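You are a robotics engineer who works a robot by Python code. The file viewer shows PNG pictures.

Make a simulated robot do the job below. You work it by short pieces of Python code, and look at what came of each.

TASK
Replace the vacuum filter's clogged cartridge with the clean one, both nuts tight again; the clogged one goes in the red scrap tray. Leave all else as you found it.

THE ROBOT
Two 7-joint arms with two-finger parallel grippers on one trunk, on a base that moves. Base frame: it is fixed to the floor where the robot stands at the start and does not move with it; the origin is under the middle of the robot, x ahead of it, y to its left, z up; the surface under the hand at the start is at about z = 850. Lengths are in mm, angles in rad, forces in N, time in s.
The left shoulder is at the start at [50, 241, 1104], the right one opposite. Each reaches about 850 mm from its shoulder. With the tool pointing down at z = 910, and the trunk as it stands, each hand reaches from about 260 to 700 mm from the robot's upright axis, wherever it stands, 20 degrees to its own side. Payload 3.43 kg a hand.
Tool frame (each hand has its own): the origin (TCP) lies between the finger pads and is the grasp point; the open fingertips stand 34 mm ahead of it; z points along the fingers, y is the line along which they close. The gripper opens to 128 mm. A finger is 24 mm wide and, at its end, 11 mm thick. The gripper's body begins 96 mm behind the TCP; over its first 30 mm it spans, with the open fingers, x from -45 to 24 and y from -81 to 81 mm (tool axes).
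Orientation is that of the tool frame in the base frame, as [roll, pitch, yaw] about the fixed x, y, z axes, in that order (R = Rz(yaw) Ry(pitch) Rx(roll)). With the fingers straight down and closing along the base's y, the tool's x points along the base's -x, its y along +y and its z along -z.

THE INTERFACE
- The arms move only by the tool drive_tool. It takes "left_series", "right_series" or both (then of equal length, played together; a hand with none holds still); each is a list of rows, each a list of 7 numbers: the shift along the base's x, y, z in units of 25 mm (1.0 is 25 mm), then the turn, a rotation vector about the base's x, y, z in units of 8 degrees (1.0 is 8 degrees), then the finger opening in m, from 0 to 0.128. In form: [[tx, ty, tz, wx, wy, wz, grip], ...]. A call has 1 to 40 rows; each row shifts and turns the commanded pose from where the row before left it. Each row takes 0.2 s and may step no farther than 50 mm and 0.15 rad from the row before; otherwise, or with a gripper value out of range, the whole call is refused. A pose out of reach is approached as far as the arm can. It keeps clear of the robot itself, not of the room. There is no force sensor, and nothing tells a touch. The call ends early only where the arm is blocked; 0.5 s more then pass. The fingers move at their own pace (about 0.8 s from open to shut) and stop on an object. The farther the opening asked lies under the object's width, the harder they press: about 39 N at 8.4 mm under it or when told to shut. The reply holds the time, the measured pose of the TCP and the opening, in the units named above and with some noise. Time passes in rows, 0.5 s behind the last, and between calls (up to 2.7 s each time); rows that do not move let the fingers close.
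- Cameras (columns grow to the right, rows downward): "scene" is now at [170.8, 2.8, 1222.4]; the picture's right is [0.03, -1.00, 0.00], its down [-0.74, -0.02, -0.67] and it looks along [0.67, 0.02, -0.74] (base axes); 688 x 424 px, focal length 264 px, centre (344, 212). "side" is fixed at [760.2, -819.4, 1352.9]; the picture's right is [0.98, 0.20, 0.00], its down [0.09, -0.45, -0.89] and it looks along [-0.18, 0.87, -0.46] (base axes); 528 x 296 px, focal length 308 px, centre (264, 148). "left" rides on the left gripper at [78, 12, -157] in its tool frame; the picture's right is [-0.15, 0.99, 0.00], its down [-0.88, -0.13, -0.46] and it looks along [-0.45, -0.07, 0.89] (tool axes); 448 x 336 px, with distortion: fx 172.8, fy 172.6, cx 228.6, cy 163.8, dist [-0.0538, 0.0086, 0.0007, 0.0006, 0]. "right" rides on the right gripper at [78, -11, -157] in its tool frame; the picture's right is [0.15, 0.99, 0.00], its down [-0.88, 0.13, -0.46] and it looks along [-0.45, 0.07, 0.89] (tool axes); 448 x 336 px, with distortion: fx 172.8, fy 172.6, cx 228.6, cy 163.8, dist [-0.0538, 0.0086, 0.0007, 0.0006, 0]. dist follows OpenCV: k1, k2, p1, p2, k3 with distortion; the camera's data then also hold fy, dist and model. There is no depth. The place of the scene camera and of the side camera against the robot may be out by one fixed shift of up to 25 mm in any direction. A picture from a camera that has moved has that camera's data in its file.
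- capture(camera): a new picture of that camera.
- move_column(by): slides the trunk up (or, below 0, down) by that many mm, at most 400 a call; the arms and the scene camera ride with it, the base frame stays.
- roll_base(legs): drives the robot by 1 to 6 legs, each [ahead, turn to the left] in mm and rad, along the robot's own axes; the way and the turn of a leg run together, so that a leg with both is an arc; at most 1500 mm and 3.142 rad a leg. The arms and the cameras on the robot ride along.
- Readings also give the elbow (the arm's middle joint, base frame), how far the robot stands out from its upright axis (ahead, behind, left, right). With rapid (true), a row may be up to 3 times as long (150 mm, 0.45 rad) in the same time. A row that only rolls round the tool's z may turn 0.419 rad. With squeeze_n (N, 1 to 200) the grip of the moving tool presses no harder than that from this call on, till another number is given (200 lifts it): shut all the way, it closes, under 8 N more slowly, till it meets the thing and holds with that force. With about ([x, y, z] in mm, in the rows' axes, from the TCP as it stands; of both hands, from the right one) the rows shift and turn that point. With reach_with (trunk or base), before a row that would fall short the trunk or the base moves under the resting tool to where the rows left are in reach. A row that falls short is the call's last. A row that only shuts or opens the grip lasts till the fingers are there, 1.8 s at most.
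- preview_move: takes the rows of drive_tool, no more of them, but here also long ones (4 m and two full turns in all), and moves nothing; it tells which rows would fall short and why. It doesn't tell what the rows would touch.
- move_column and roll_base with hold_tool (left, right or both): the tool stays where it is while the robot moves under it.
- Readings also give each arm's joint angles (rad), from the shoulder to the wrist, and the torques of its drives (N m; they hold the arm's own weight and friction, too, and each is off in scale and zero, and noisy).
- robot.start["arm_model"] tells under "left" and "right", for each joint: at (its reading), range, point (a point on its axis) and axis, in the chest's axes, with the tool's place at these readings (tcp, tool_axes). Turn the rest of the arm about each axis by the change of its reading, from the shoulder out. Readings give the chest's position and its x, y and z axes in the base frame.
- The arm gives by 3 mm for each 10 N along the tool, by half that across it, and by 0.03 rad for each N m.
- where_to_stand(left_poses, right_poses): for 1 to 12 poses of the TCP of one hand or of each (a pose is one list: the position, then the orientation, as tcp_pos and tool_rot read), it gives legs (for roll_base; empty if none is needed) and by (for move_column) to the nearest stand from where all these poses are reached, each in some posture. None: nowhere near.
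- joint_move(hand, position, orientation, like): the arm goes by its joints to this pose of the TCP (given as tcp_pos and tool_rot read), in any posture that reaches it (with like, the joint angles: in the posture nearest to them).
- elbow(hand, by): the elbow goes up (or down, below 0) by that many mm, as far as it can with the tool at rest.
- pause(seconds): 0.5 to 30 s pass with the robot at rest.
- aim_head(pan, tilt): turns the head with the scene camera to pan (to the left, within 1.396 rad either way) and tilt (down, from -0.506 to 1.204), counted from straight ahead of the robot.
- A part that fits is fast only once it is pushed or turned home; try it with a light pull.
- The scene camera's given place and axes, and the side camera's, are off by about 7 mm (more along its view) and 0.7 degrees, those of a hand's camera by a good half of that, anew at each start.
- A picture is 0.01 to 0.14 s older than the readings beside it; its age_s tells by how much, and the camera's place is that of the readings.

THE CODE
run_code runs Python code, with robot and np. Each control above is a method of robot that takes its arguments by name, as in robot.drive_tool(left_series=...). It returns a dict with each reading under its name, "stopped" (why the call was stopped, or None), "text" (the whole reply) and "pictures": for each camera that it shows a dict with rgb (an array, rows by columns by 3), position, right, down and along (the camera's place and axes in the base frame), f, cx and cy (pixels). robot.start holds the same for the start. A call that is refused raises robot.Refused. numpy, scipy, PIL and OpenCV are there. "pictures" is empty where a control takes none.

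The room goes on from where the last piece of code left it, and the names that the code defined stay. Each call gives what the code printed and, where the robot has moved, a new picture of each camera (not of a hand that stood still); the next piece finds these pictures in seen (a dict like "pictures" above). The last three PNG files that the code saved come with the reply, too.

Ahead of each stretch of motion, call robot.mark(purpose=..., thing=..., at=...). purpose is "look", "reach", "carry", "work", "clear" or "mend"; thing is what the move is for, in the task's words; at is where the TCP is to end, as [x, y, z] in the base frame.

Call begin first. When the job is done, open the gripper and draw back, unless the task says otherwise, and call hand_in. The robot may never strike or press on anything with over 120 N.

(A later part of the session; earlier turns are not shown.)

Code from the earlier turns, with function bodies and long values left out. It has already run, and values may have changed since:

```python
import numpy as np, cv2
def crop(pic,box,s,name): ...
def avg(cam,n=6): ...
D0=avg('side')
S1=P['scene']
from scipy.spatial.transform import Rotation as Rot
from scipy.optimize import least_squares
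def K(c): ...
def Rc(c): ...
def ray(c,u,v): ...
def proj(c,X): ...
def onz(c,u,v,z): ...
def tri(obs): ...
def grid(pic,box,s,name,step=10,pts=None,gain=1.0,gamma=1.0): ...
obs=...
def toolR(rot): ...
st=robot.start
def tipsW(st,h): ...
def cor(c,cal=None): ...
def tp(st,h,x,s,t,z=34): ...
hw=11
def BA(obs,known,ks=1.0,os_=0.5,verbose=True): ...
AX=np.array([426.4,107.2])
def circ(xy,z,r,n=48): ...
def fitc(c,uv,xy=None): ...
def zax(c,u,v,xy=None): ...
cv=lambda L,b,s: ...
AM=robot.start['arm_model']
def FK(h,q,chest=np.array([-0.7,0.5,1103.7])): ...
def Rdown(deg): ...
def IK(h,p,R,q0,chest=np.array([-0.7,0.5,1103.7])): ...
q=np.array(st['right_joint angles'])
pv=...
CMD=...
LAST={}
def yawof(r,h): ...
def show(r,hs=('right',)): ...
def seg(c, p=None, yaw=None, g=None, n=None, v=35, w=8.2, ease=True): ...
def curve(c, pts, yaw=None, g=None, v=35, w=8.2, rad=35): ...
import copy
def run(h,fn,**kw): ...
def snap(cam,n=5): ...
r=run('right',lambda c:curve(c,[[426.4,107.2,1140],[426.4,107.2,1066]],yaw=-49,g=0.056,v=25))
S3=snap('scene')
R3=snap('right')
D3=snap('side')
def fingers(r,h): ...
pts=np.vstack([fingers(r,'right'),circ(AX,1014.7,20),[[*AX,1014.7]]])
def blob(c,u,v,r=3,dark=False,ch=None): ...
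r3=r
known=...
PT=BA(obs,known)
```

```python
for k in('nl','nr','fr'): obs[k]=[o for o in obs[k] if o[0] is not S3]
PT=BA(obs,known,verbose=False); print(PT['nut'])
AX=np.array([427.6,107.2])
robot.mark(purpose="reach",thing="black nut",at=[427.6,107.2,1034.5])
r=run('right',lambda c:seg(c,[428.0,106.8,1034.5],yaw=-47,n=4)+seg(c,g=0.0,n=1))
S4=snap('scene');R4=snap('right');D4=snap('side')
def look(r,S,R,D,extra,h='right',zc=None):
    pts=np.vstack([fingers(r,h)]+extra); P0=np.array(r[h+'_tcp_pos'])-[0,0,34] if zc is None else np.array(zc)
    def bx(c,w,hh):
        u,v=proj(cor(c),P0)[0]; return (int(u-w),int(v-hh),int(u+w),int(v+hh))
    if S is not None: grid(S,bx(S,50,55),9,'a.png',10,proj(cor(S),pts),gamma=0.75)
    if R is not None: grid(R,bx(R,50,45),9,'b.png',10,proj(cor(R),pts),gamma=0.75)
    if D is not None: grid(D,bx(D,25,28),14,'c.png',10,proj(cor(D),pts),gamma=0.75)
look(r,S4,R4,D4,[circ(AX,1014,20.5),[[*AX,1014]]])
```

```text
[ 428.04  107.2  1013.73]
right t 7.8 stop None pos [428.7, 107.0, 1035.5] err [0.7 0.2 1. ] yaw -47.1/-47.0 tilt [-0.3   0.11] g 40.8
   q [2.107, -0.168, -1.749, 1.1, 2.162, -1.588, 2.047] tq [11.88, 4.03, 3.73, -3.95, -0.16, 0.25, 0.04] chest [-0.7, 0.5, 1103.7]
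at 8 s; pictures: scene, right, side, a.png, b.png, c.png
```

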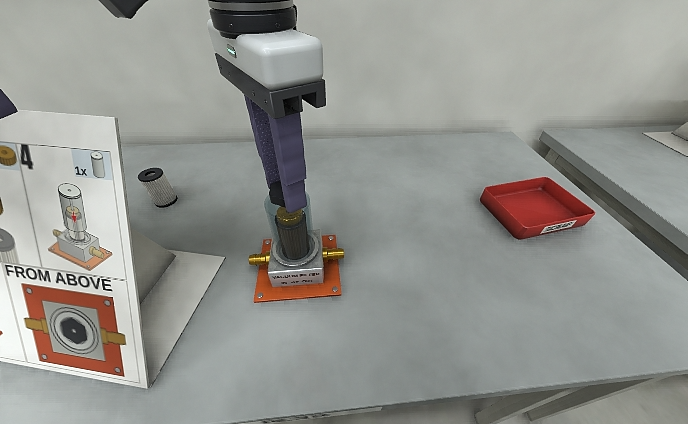

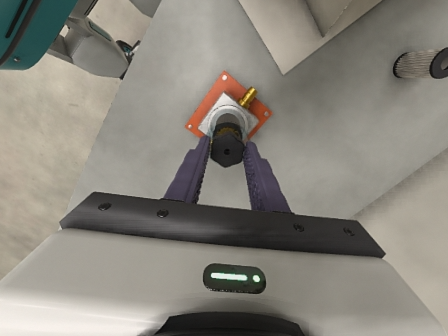

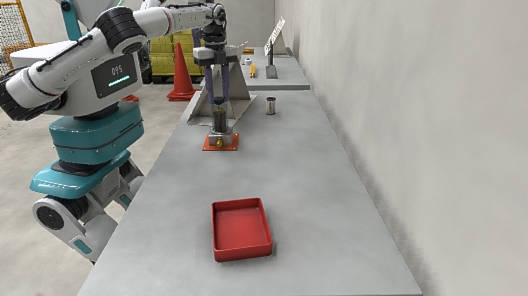

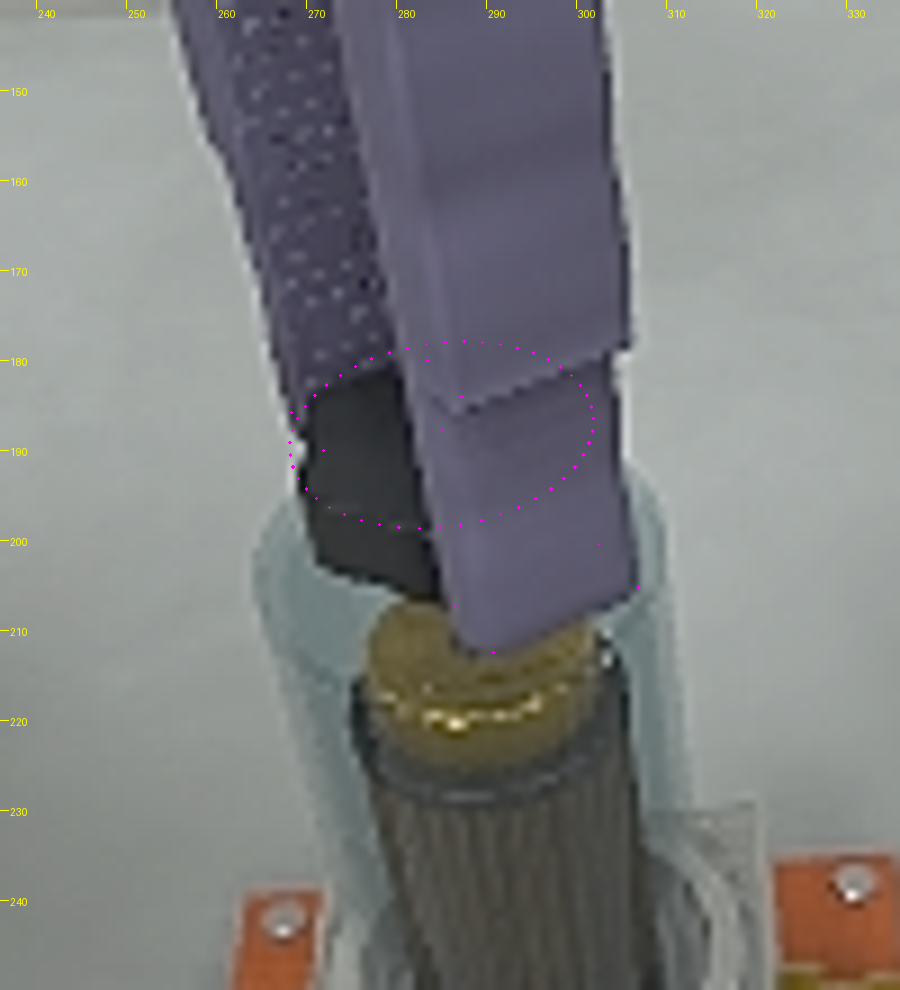

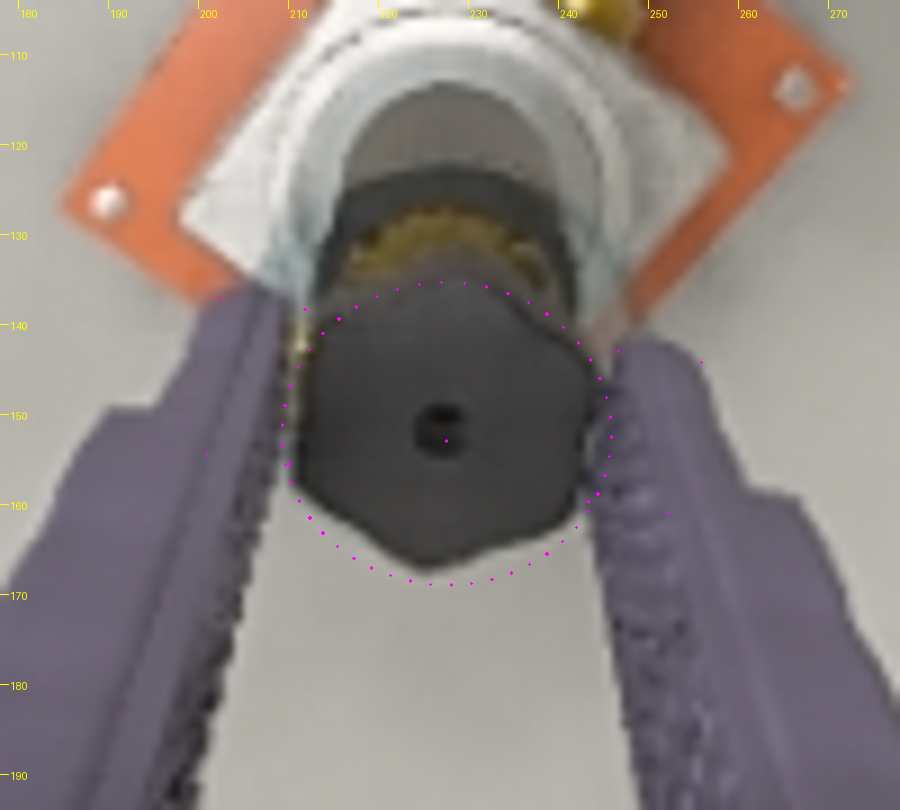

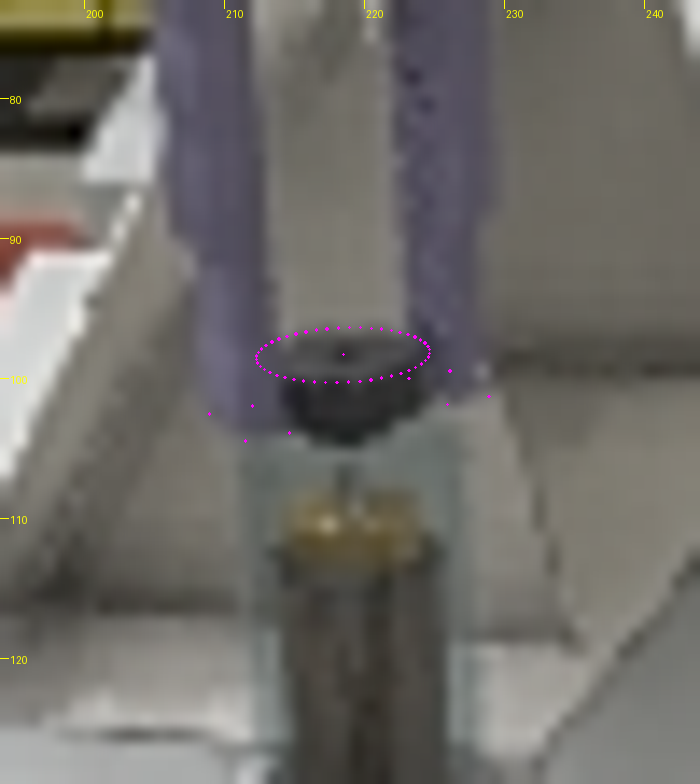

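```python
def roll(c,deg,w=22,slow=0):
    rows=[]; s=np.sign(deg); left=abs(deg)
    for i in range(slow):
        d=min(left,6+2*i); rows.append([0,0,0,0,0,float(s*d/8),c['g']]); left-=d
    if left>0:
        n=int(np.ceil(left/w)); rows+=[[0,0,0,0,0,float(s*left/n/8),c['g']] for i in range(n)]
    c['yaw']+=deg; return rows
robot.mark(purpose="work",thing="black nut",at=[427.6,107.2,1036])
r=run('right',lambda c:roll(c,120,w=18,slow=4))
S5=snap('scene');R5=snap('right');D5=snap('side')
look(r,S5,R5,D5,[circ(AX,1014,20.5),[[*AX,1014]]])
```

```text
right t 10.0 stop None pos [426.5, 108.2, 1036.5] err [-1.5  1.4  2. ] yaw 73.3/73.0 tilt [ 0.09 -0.03] g 40.8
   q [1.969, -0.164, -1.538, 1.096, 1.936, -1.717, 0.016] tq [11.16, 3.0, 3.51, -2.55, -0.17, -0.43, -0.06] chest [-0.1, 0.0, 1103.8]
at 10 s; pictures: scene, right, side, a.png, b.png, c.png
```

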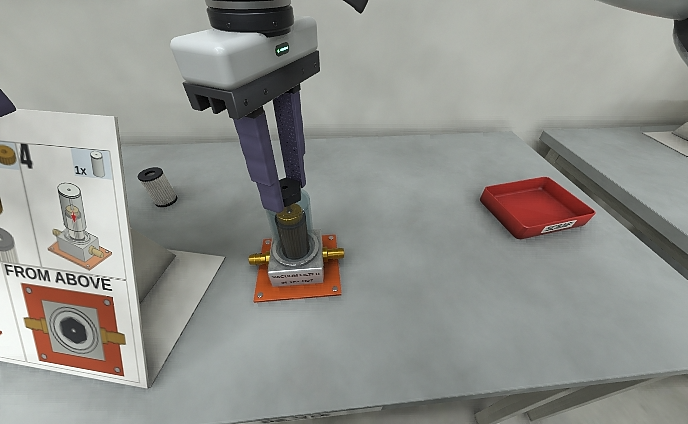

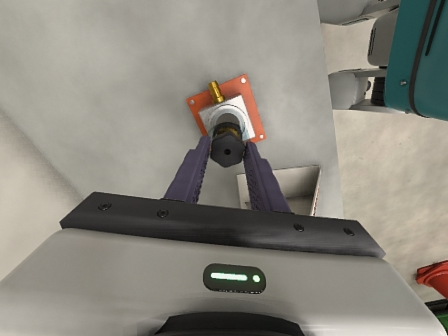

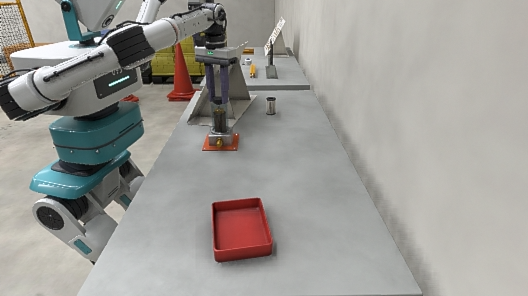

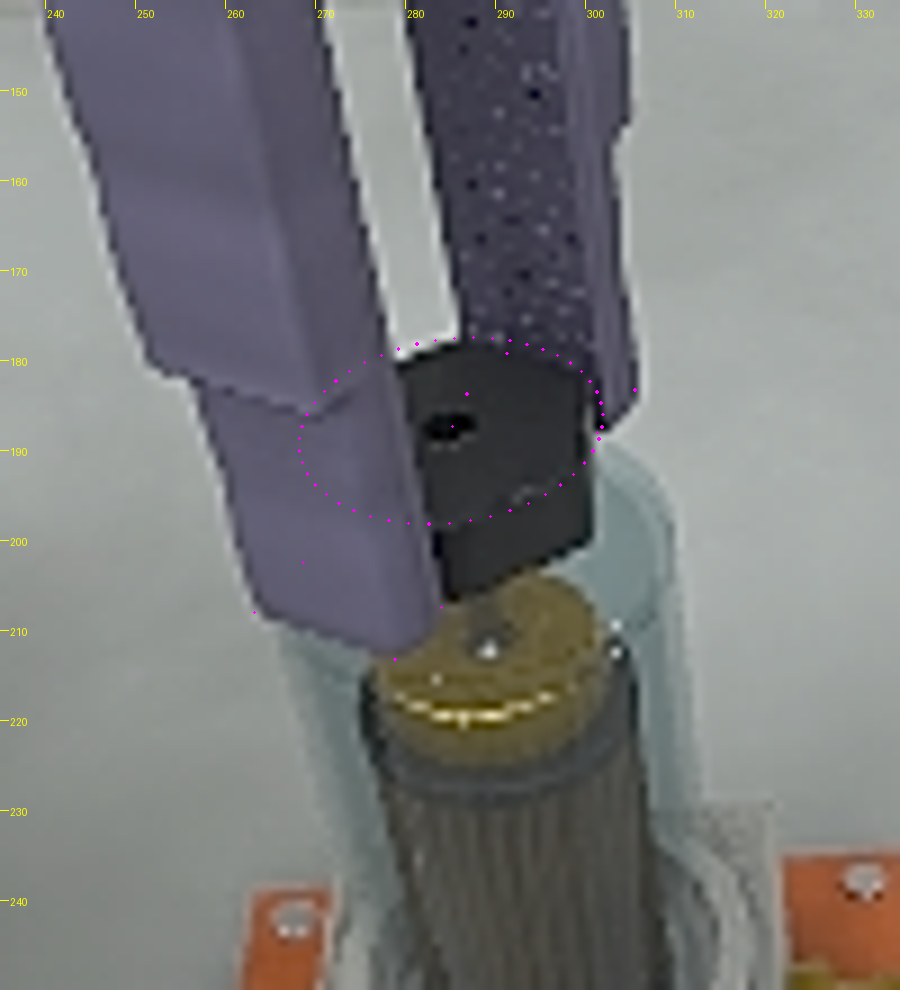

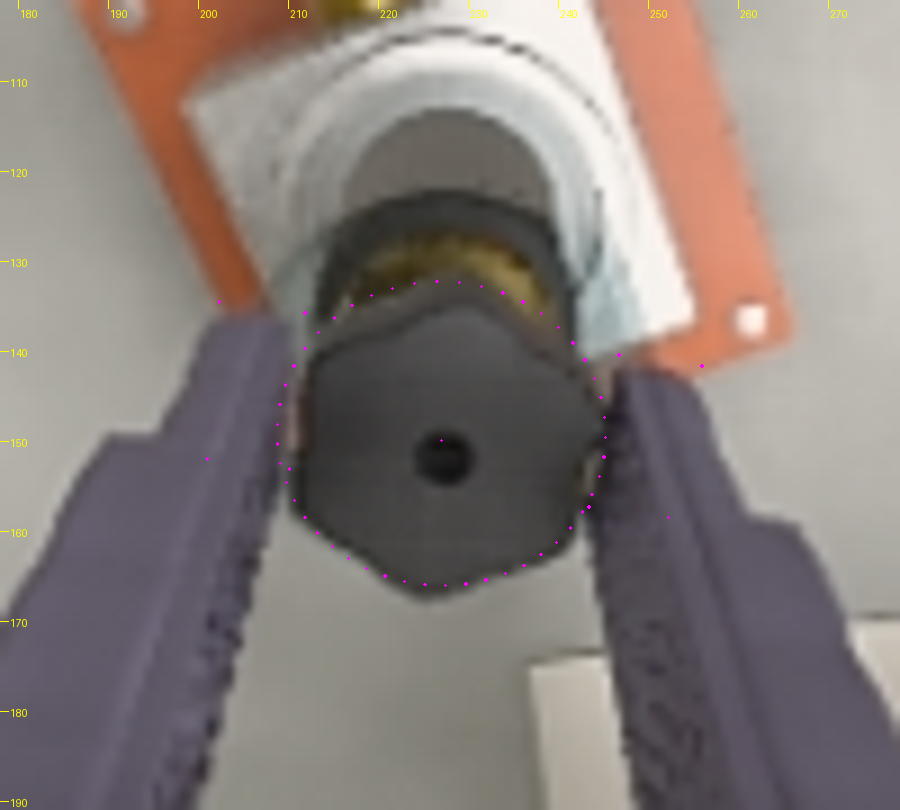

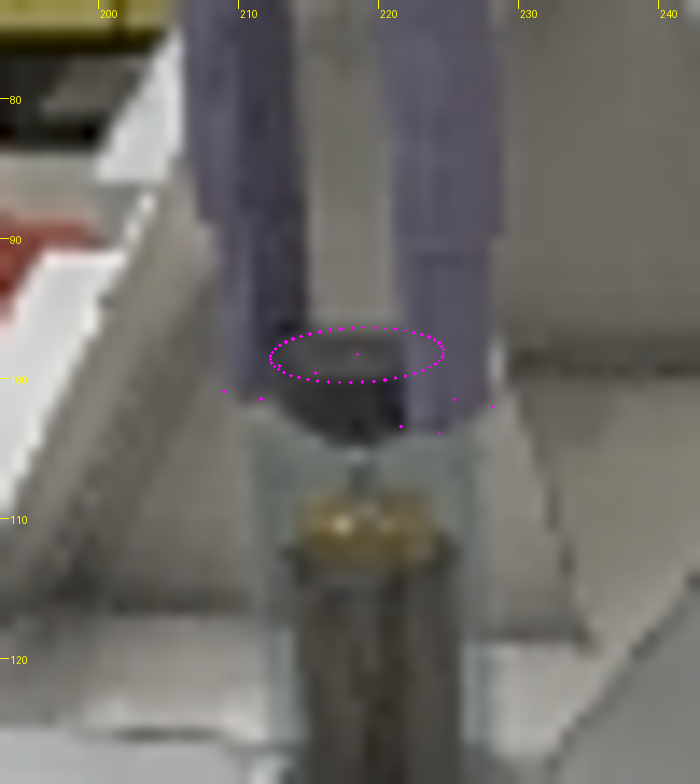

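```python
for c in (R3,R4,R5):
    s=c['st'];R=toolR(s['right_tool_rot']); print(R.T@(c['position']-np.array(s['right_tcp_pos'])), np.round(R.T@c['along'],4), np.round(R.T@c['right'],4), FK('right',s['right_joint angles'],np.array(s['chest position']))[0], s['right_tcp_pos'])
    pc=s['pictures']['right']; print('    ',pc['position'],c['position'])
for i in range(5):
    k=robot.capture(camera='right'); print(k['pictures']['right']['position'],k['pictures']['right']['along'].round(4).tolist(),{a:b for a,b in k.items() if a.startswith('right_t')})
print(k['text'])
```

```text
[  77.2   -11.81 -156.5 ] [-0.45  0.07  0.89] [0.15 0.99 0.  ] [ 425.12  106.93 1067.19] [425.5, 108.0, 1066.1]
Traceback (most recent call last):
  File "code14", line 4, in <module>
    pc=s['pictures']['right']; print('    ',pc['position'],c['position'])
       ~~~~~~~~~~~~~^^^^^^^^^
KeyError: 'right'
at 10 s; pictures: none, as the robot has not moved
```

```python
np.set_printoptions(precision=3,suppress=True,linewidth=160)
for c in (R3,R4,R5):
    s=c['st'];R=toolR(s['right_tool_rot']); print(R.T@(c['position']-np.array(s['right_tcp_pos'])), np.round(R.T@c['along'],4), np.round(R.T@c['right'],4), FK('right',s['right_joint angles'],np.array(s['chest position']))[0], s['right_tcp_pos'])
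for i in range(5):
    k=robot.capture(camera='right'); print(k['pictures']['right']['position'],k['pictures']['right']['along'].round(4).tolist(),{a:b for a,b in k.items() if a.startswith('right_t')})
print(k['text'])
```

```text
[  77.196  -11.812 -156.499] [-0.452  0.065  0.89 ] [0.145 0.99  0.001] [ 425.125  106.931 1067.187] [425.5, 108.0, 1066.1]
[  79.653  -12.67  -155.471] [-0.453  0.067  0.889] [0.146 0.989 0.   ] [ 428.084  107.086 1035.533] [428.7, 107.0, 1035.5]
[  76.062  -12.27  -156.881] [-0.449  0.066  0.891] [ 0.145  0.99  -0.001] [ 427.913  108.375 1036.447] [426.5, 108.2, 1036.5]
[ 416.1   31.9 1193.4] [0.0673, 0.4491, -0.8909] {}
[ 416.1   31.9 1193.4] [0.0673, 0.4491, -0.8909] {}
[ 416.1   31.9 1193.4] [0.0673, 0.4491, -0.8909] {}
[ 416.1   31.9 1193.4] [0.0673, 0.4491, -0.8909] {}
[ 416.1   31.9 1193.4] [0.0673, 0.4491, -0.8909] {}
taken
at 10 s; pictures: none, as the robot has not moved
```

```python
np.set_printoptions(precision=2,suppress=True,linewidth=160)
def screw(c,deg,dz=0,w=22,slow=0):
    rows=roll(c,deg,w,slow)
    for q in rows: q[2]=float(dz/25*q[5]*8/deg)
    c['p']=c['p']+[0,0,dz]; return rows
try:
    r=run('right',lambda c:screw(c,158,3.5,w=20))
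except robot.Refused as e:
    print('refused',e)
    r=run('right',lambda c:screw(c,158,3.5,w=20),rapid=True)
S6=snap('scene');R6=snap('right');D6=snap('side')
look(r,S6,R6,D6,[circ(AX,1014,20.5),[[*AX,1014]]])
```

```text
right t 12.1 stop None pos [426.3, 106.0, 1035.6] err [-1.7 -0.8 -2.4] yaw -128.8/-129.0 tilt [-0.03  0.02] g 40.8
   q [1.85, -0.173, -1.36, 1.105, 1.751, -1.834, -2.705] tq [14.51, 3.36, 6.14, -1.7, -0.56, 0.43, -0.01] chest [0.2, -0.2, 1103.5]
at 12 s; pictures: scene, right, side, a.png, b.png, c.png
```

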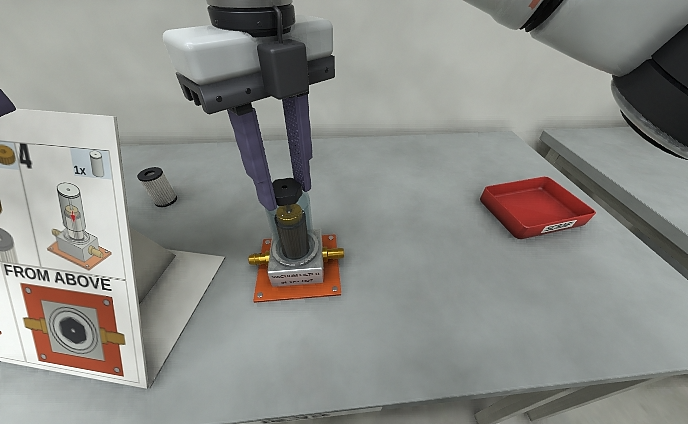

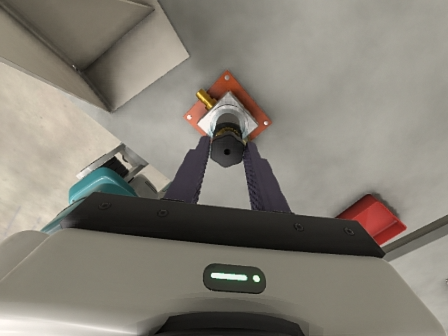

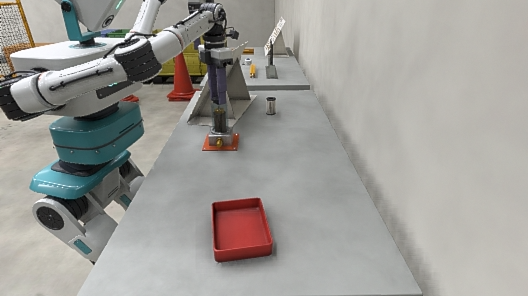

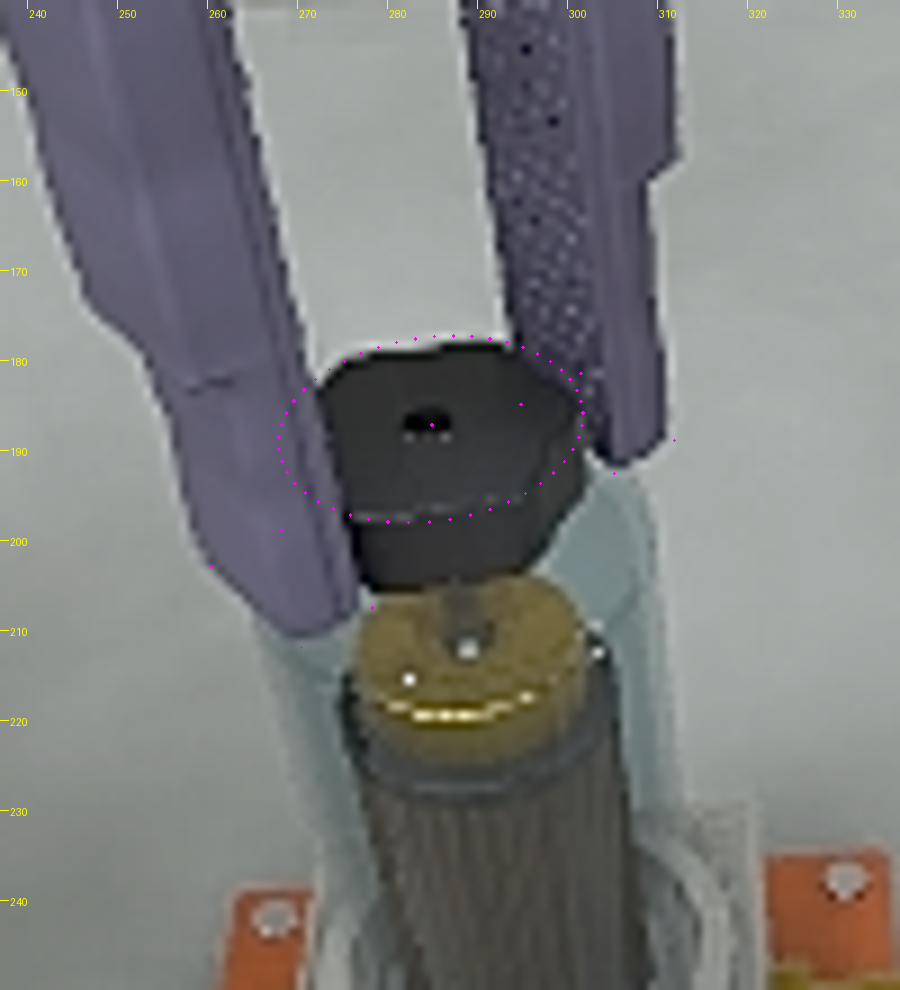

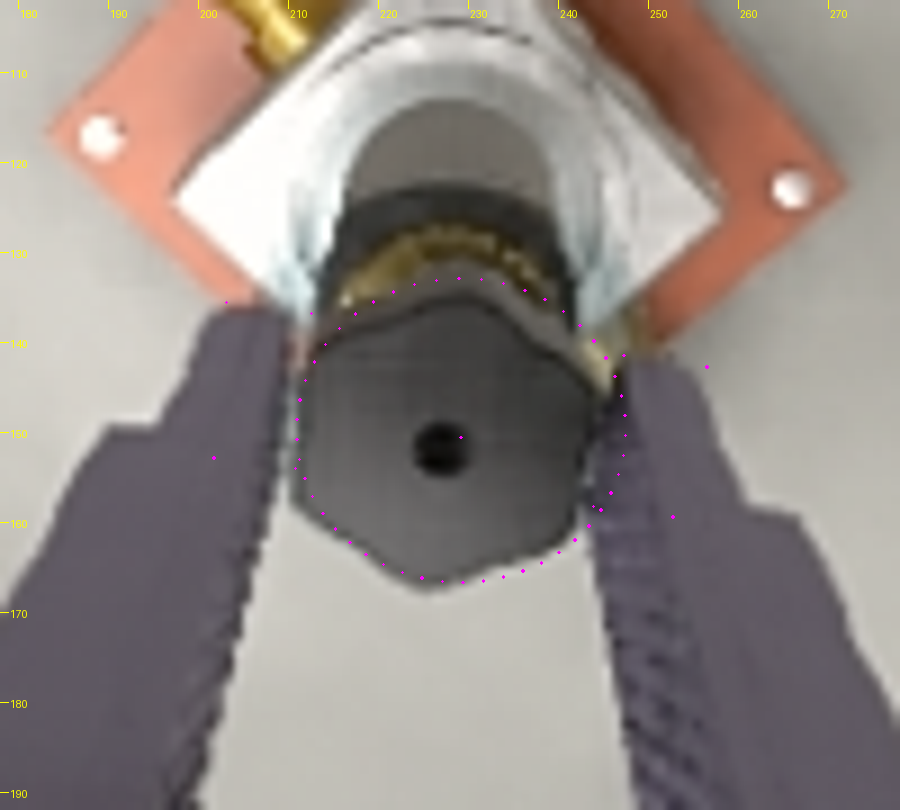

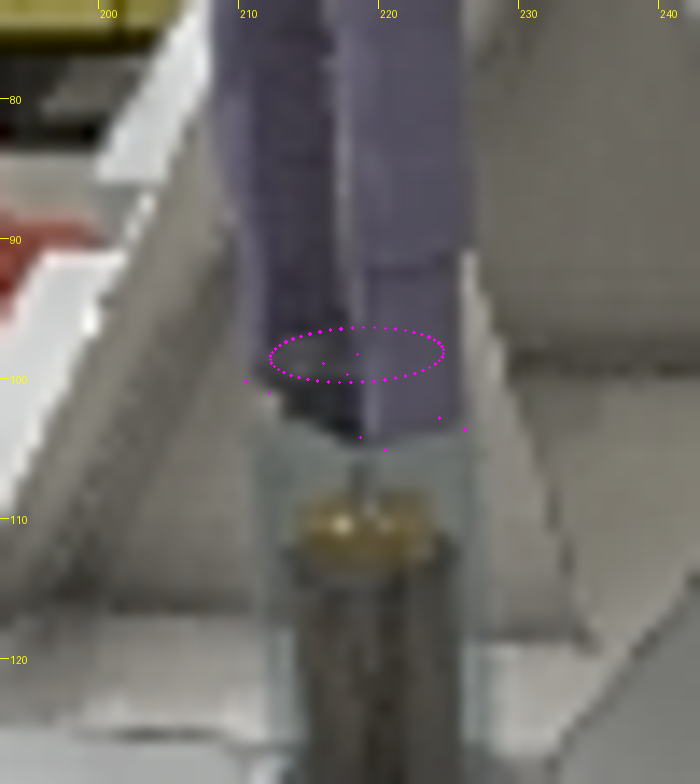

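```python
AX=np.array([427.3,107.1])
def rollto(c,yaw,p=None,w=23.5,slow=0):
    p=c['p'] if p is None else np.array(p,float); d=p-c['p']; deg=yaw-c['yaw']
    rows=roll(c,deg,w,slow)
    for q in rows: q[0:3]=[float(x) for x in d/25*q[5]*8/deg]
    c['p']=p.copy(); return rows
def grip(c,g): c['g']=g; return [[0,0,0,0,0,0,float(g)]]
def force(r,h,ref):
    q=np.array(r[h+'_joint angles']); p,R,J=FK(h,q,np.array(r['chest position']))
    Jv=np.array([np.cross(a,(p-o)/1000) for o,a in J]); 
    dt=np.array(r[h+'_joint torques'])-np.array(ref[h+'_joint torques'])
    return np.linalg.lstsq(Jv,dt,rcond=None)[0]
def nutz(S,z0):
    c=cor(S);u,v=proj(c,[*AX,z0])[0]; u,v=blob(S,u-0.5,v,3,True); return zax(S,u,v),(round(u,2),round(v,2))
print(nutz(S5,1014),nutz(S6,1014))
r6=r
def unscrew(z,gopen,y0=-69,y1=231,pull=4):
    return lambda c:grip(c,gopen)+rollto(c,y0,[*AX,z])+grip(c,0.0)+rollto(c,y1,[*AX,z+pull])
robot.mark(purpose="work",thing="black nut",at=[427.3,107.1,1039])
r=run('right',unscrew(1035,0.054))
print(force(r,'right',r6))
S7=snap('scene');R7=snap('right');D7=snap('side')
print(nutz(S7,1015))
look(r,S7,R7,None,[circ(AX,1014,20.5),[[*AX,1014]]])
```

```text
(array([ 427.15,  107.47, 1014.28]), (284.9, 187.43)) (array([ 427.1 ,  107.58, 1015.01]), (284.46, 186.84))
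right t 19.2 stop None pos [427.2, 107.5, 1037.2] err [-0.1  0.4 -1.8] yaw -129.3/-129.0 tilt [-0.06 -0.02] g 40.7
   q [1.883, -0.166, -1.407, 1.107, 1.801, -1.803, -2.702] tq [15.12, 2.56, 6.23, -1.5, 0.42, -0.95, -0.06] chest [1.6, -0.4, 1103.6]
[-4.65 -3.15  1.71]
(array([ 427.2 ,  107.34, 1015.67]), (284.8, 186.79))
at 19 s; pictures: scene, side, a.png, b.png
```

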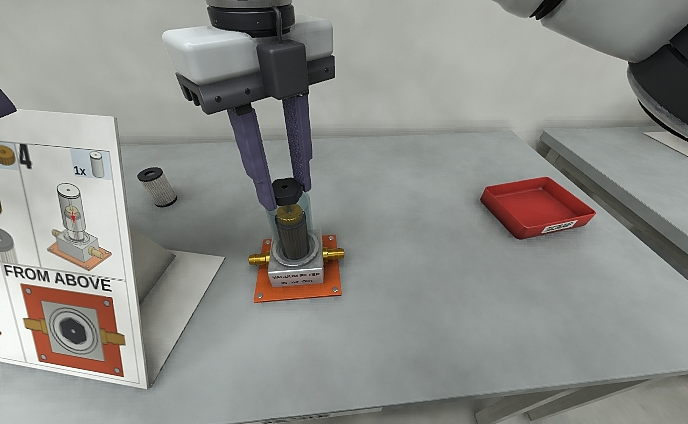

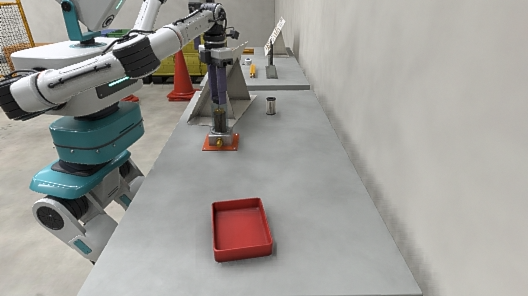

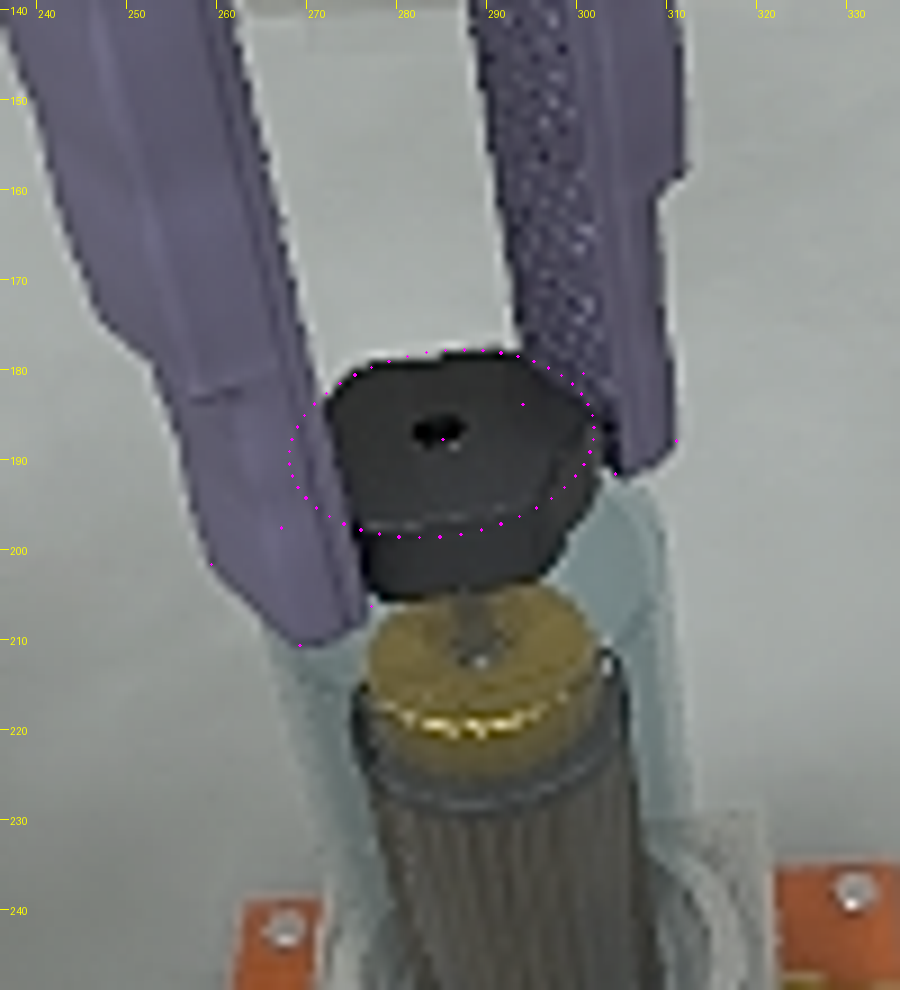

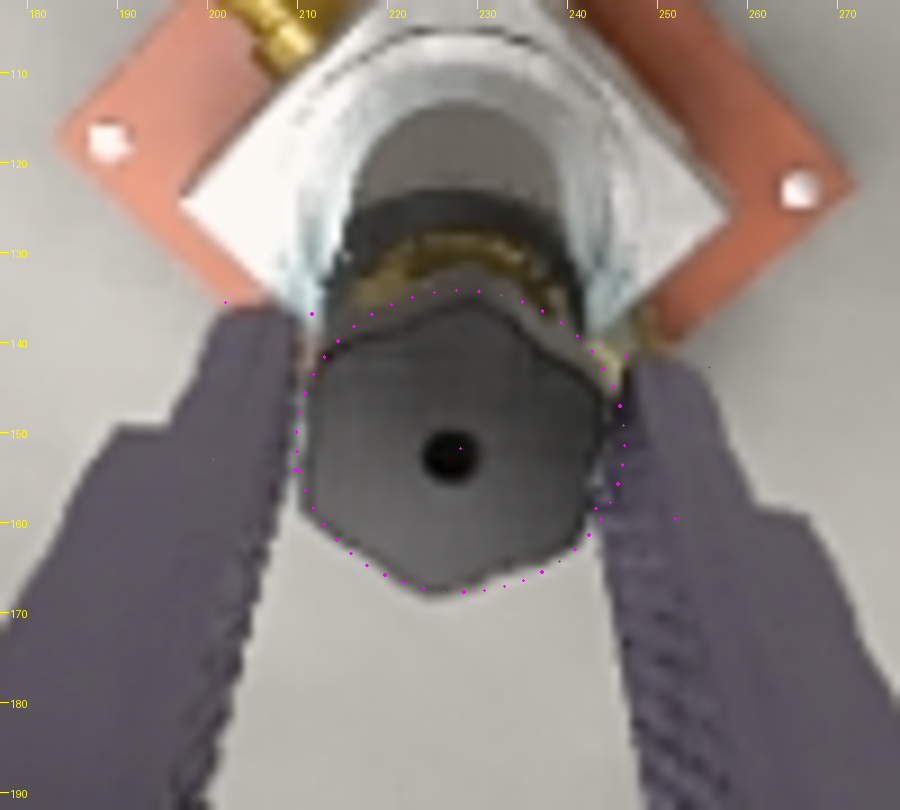

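```python
tot=578; zn=1015.67
for i in range(3):
    zg=1035+ (tot-278)/360
    r=run('right',unscrew(zg,0.054)); tot+=300
    S=snap('scene',3); X,uv=nutz(S,zn+1.5); print('total',tot,'nut',X,'F',force(r,'right',r6))
    dz=X[2]-zn; zn=X[2]
    if dz>2.0 or r['right_joint torques'][0]<13.2 or r['stopped']: break
R=snap('right')
look(r,S,R,None,[circ(AX,1014,20.5),[[*AX,1014]]])
```

```text
right t 26.6 stop None pos [427.5, 107.0, 1037.5] err [ 0.2  -0.1  -2.33] yaw -129.4/-129.0 tilt [ 0.15 -0.05] g 40.8
   q [1.876, -0.171, -1.393, 1.101, 1.787, -1.815, -2.698] tq [14.41, 1.02, 6.33, -1.33, 0.56, 0.04, -0.05] chest [1.4, -0.8, 1103.5]
total 878 nut [ 427.14  107.5  1016.32] F [-4.23  1.08 -0.35]
right t 33.7 stop None pos [426.9, 107.1, 1039.2] err [-0.4   0.   -1.47] yaw -129.3/-129.0 tilt [ 0.15 -0.05] g 40.8
   q [1.873, -0.169, -1.389, 1.107, 1.782, -1.815, -2.698] tq [14.56, 1.25, 6.25, -1.07, 0.6, -0.16, -0.06] chest [0.8, -1.0, 1106.0]
total 1178 nut [ 427.08  107.63 1017.31] F [-4.9  -0.02  0.01]
right t 40.9 stop None pos [427.1, 107.2, 1043.3] err [-0.2  0.1  1.8] yaw -129.2/-129.0 tilt [0.48 0.35] g 40.7
   q [1.871, -0.166, -1.368, 1.108, 1.772, -1.826, -2.695] tq [11.88, 2.16, 4.7, -0.63, 0.72, -0.67, -0.01] chest [1.3, 1.4, 1103.9]
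total 1478 nut [ 427.12  107.54 1019.64] F [-5.27 -3.32 -5.85]
at 41 s; pictures: scene, right, side, a.png, b.png
```

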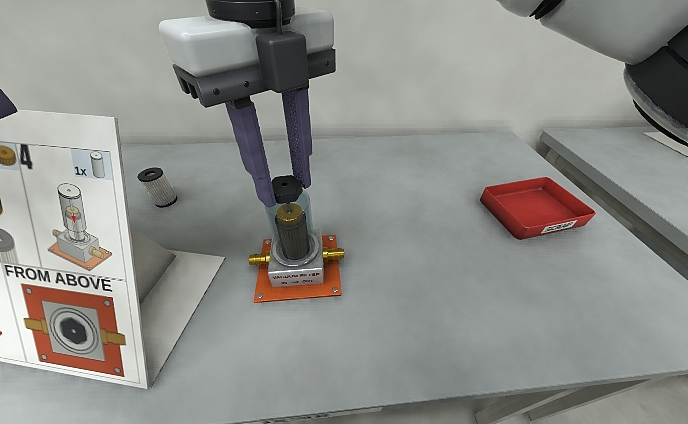

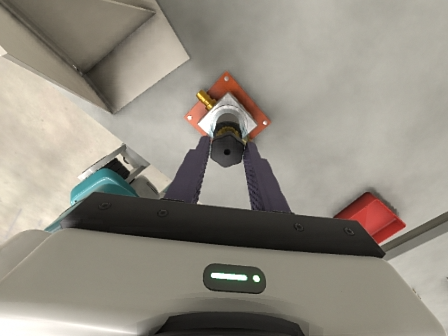

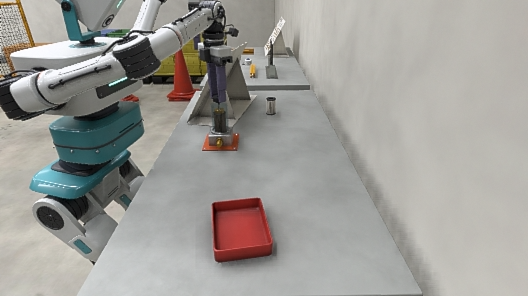

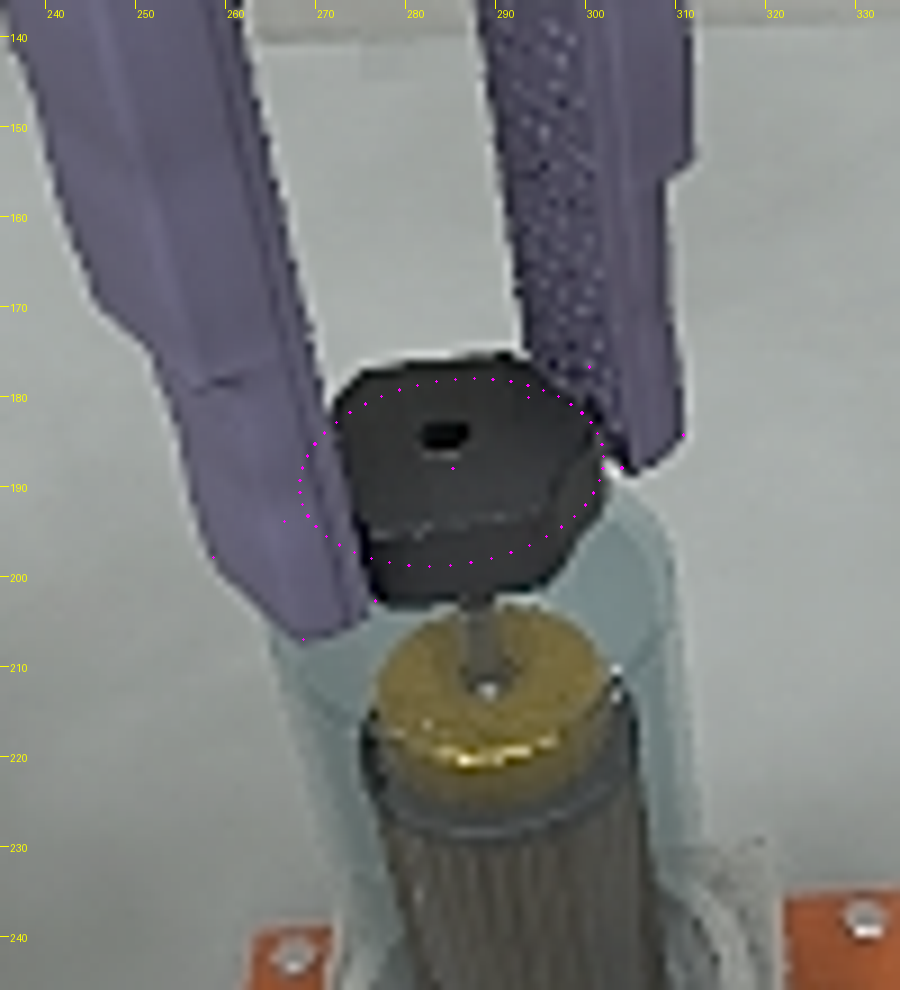

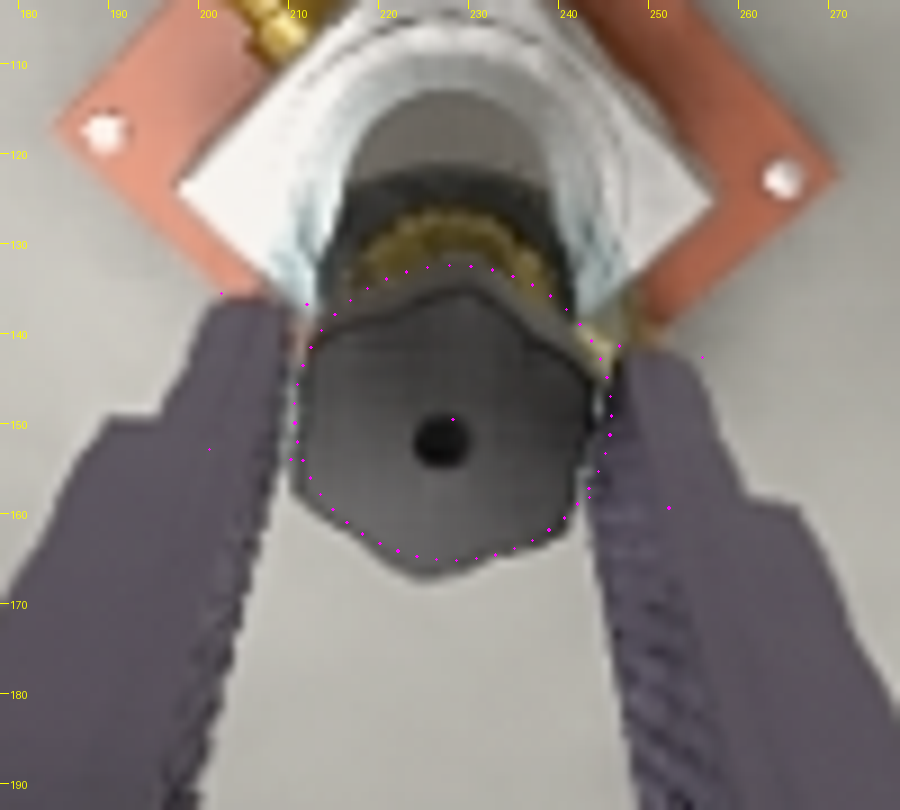

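```python
SN=np.array([400.,-115.])
robot.mark(purpose="carry",thing="black nut",at=[400,-115,891])
r=run('right',lambda c:seg(c,[*AX,1062],n=3,ease=False)+curve(c,[[*AX,1080],[415,0,1065],[*SN,960],[*SN,903]],yaw=171,v=28))
S8=snap('scene');R8=snap('right');D8=snap('side');r8=r
p=np.array(r['right_tcp_pos'])
look(r,S8,None,D8,[circ(p,p[2]-22,20.5),circ(p,p[2]-36,20.5),circ(p,p[2]-41,8),circ(p,850,3)])
grid(S8,(250,165,330,250),11,'b.png',10,proj(cor(S8),[[*AX,z] for z in(975,995,1005,1015)]),gamma=0.8)
```

```text
right t 44.4 stop None pos [397.7, -117.0, 903.8] err [-2.3 -2.   0.8] yaw 170.9/171.0 tilt [ 0.11 -0.05] g 40.7
   q [1.775, 0.618, -1.682, 1.97, 1.724, -1.511, -1.644] tq [12.11, 0.02, 5.16, -1.69, -0.35, 0.36, 0.05] chest [0.8, 1.0, 1103.5]
at 44 s; pictures: scene, right, side, a.png, c.png, b.png
```

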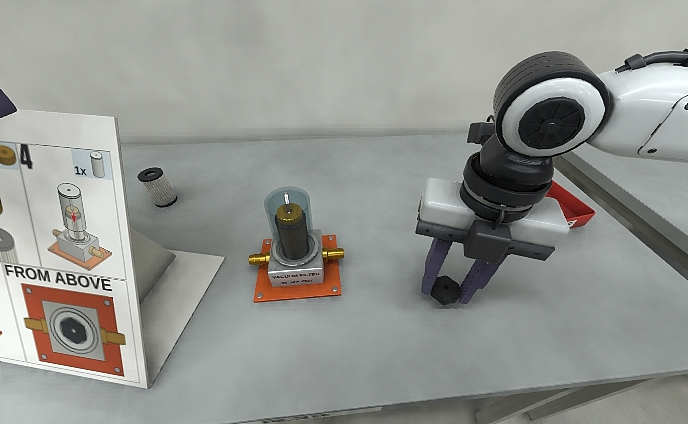

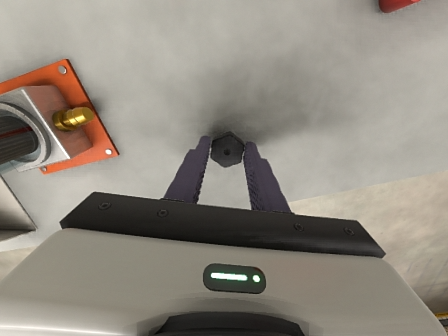

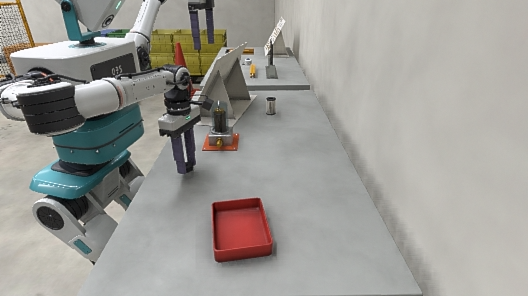

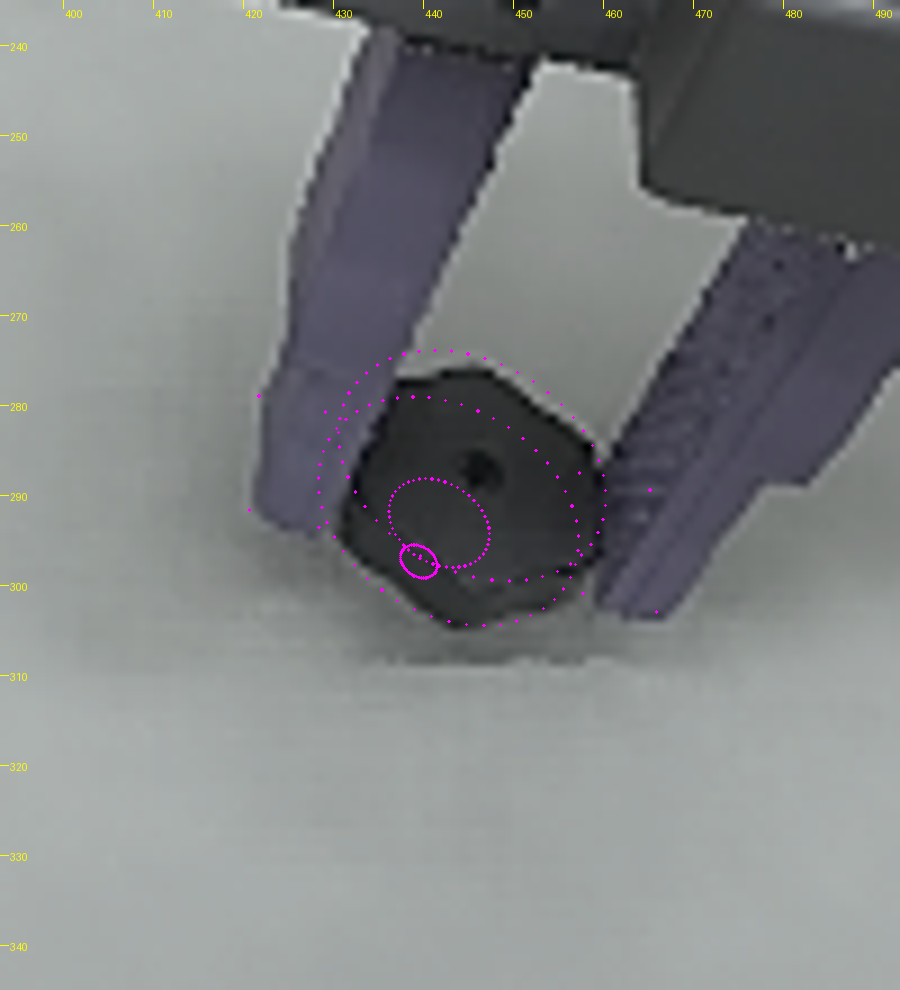

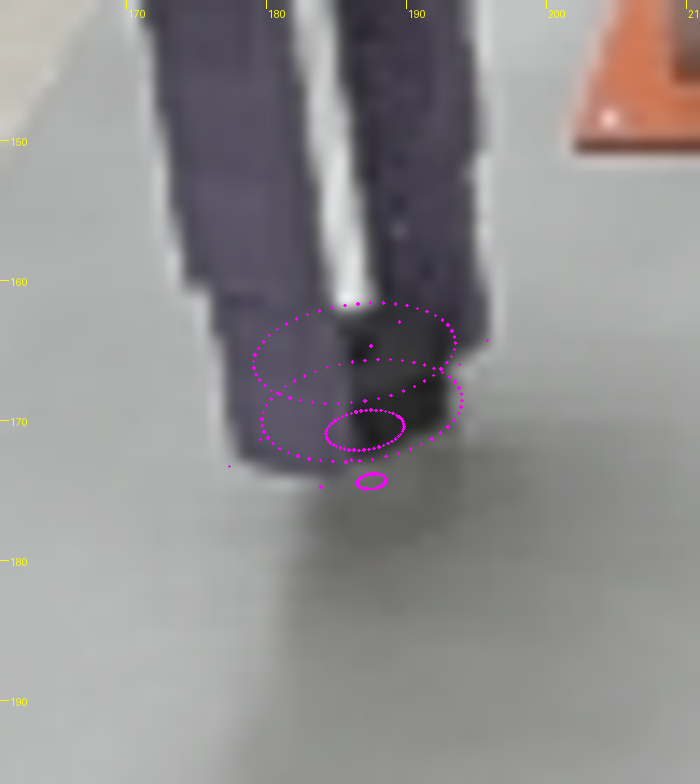

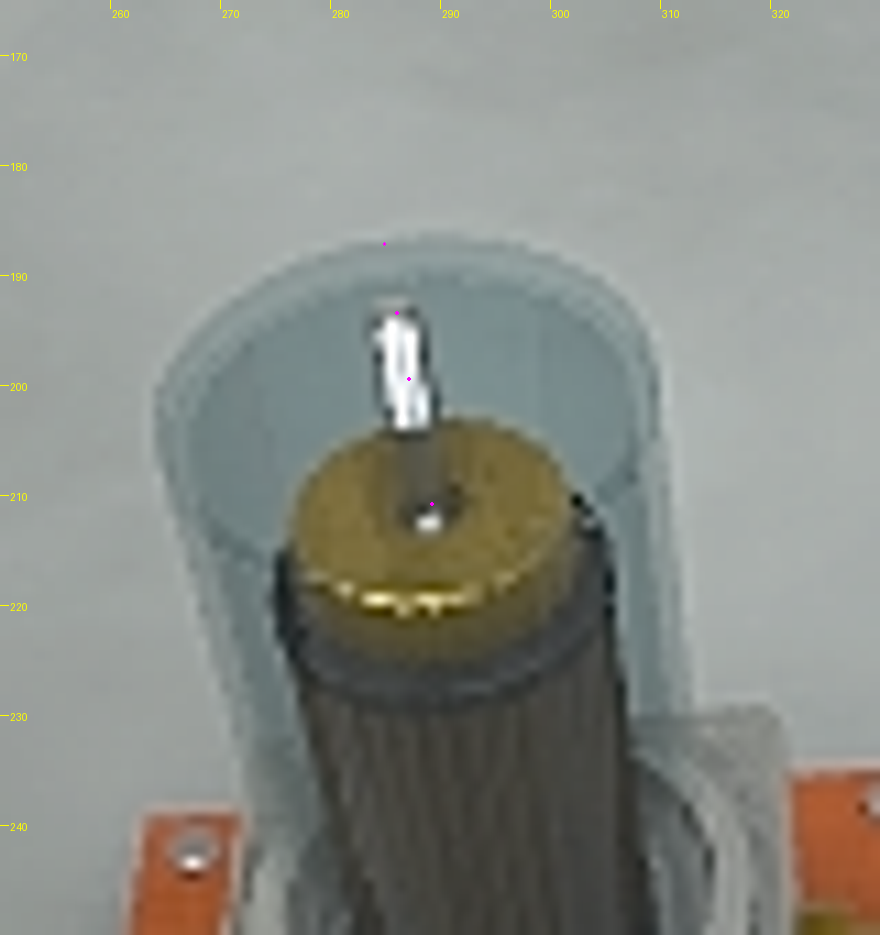

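```python
r=run('right',lambda c:seg(c,[*SN,890.0],n=3))
print(force(r,'right',r8))
S9=snap('scene');R9=snap('right');D9=snap('side');r9=r
print(S9['position'],R9['position'],R8['position'])
p=np.array(r['right_tcp_pos'])
look(r,S9,R9,D9,[circ(p,p[2]-22,20.5),circ(p,850,3)])
```

```text
right t 45.4 stop None pos [398.7, -115.9, 891.2] err [-1.3 -0.9  1.2] yaw 170.9/171.0 tilt [-0.06 -0.02] g 40.7
   q [1.751, 0.613, -1.696, 1.969, 1.698, -1.494, -1.642] tq [11.29, -0.87, 5.09, -1.49, -0.29, 0.35, 0.06] chest [0.8, 1.0, 1103.5]
[-0.4   1.79 -1.82]
[ 175.7   12.6 1230.3] [ 473.9 -117.3 1048.5] [ 474.6 -118.4 1061.9]
at 45 s; pictures: scene, right, side, a.png, b.png, c.png
```

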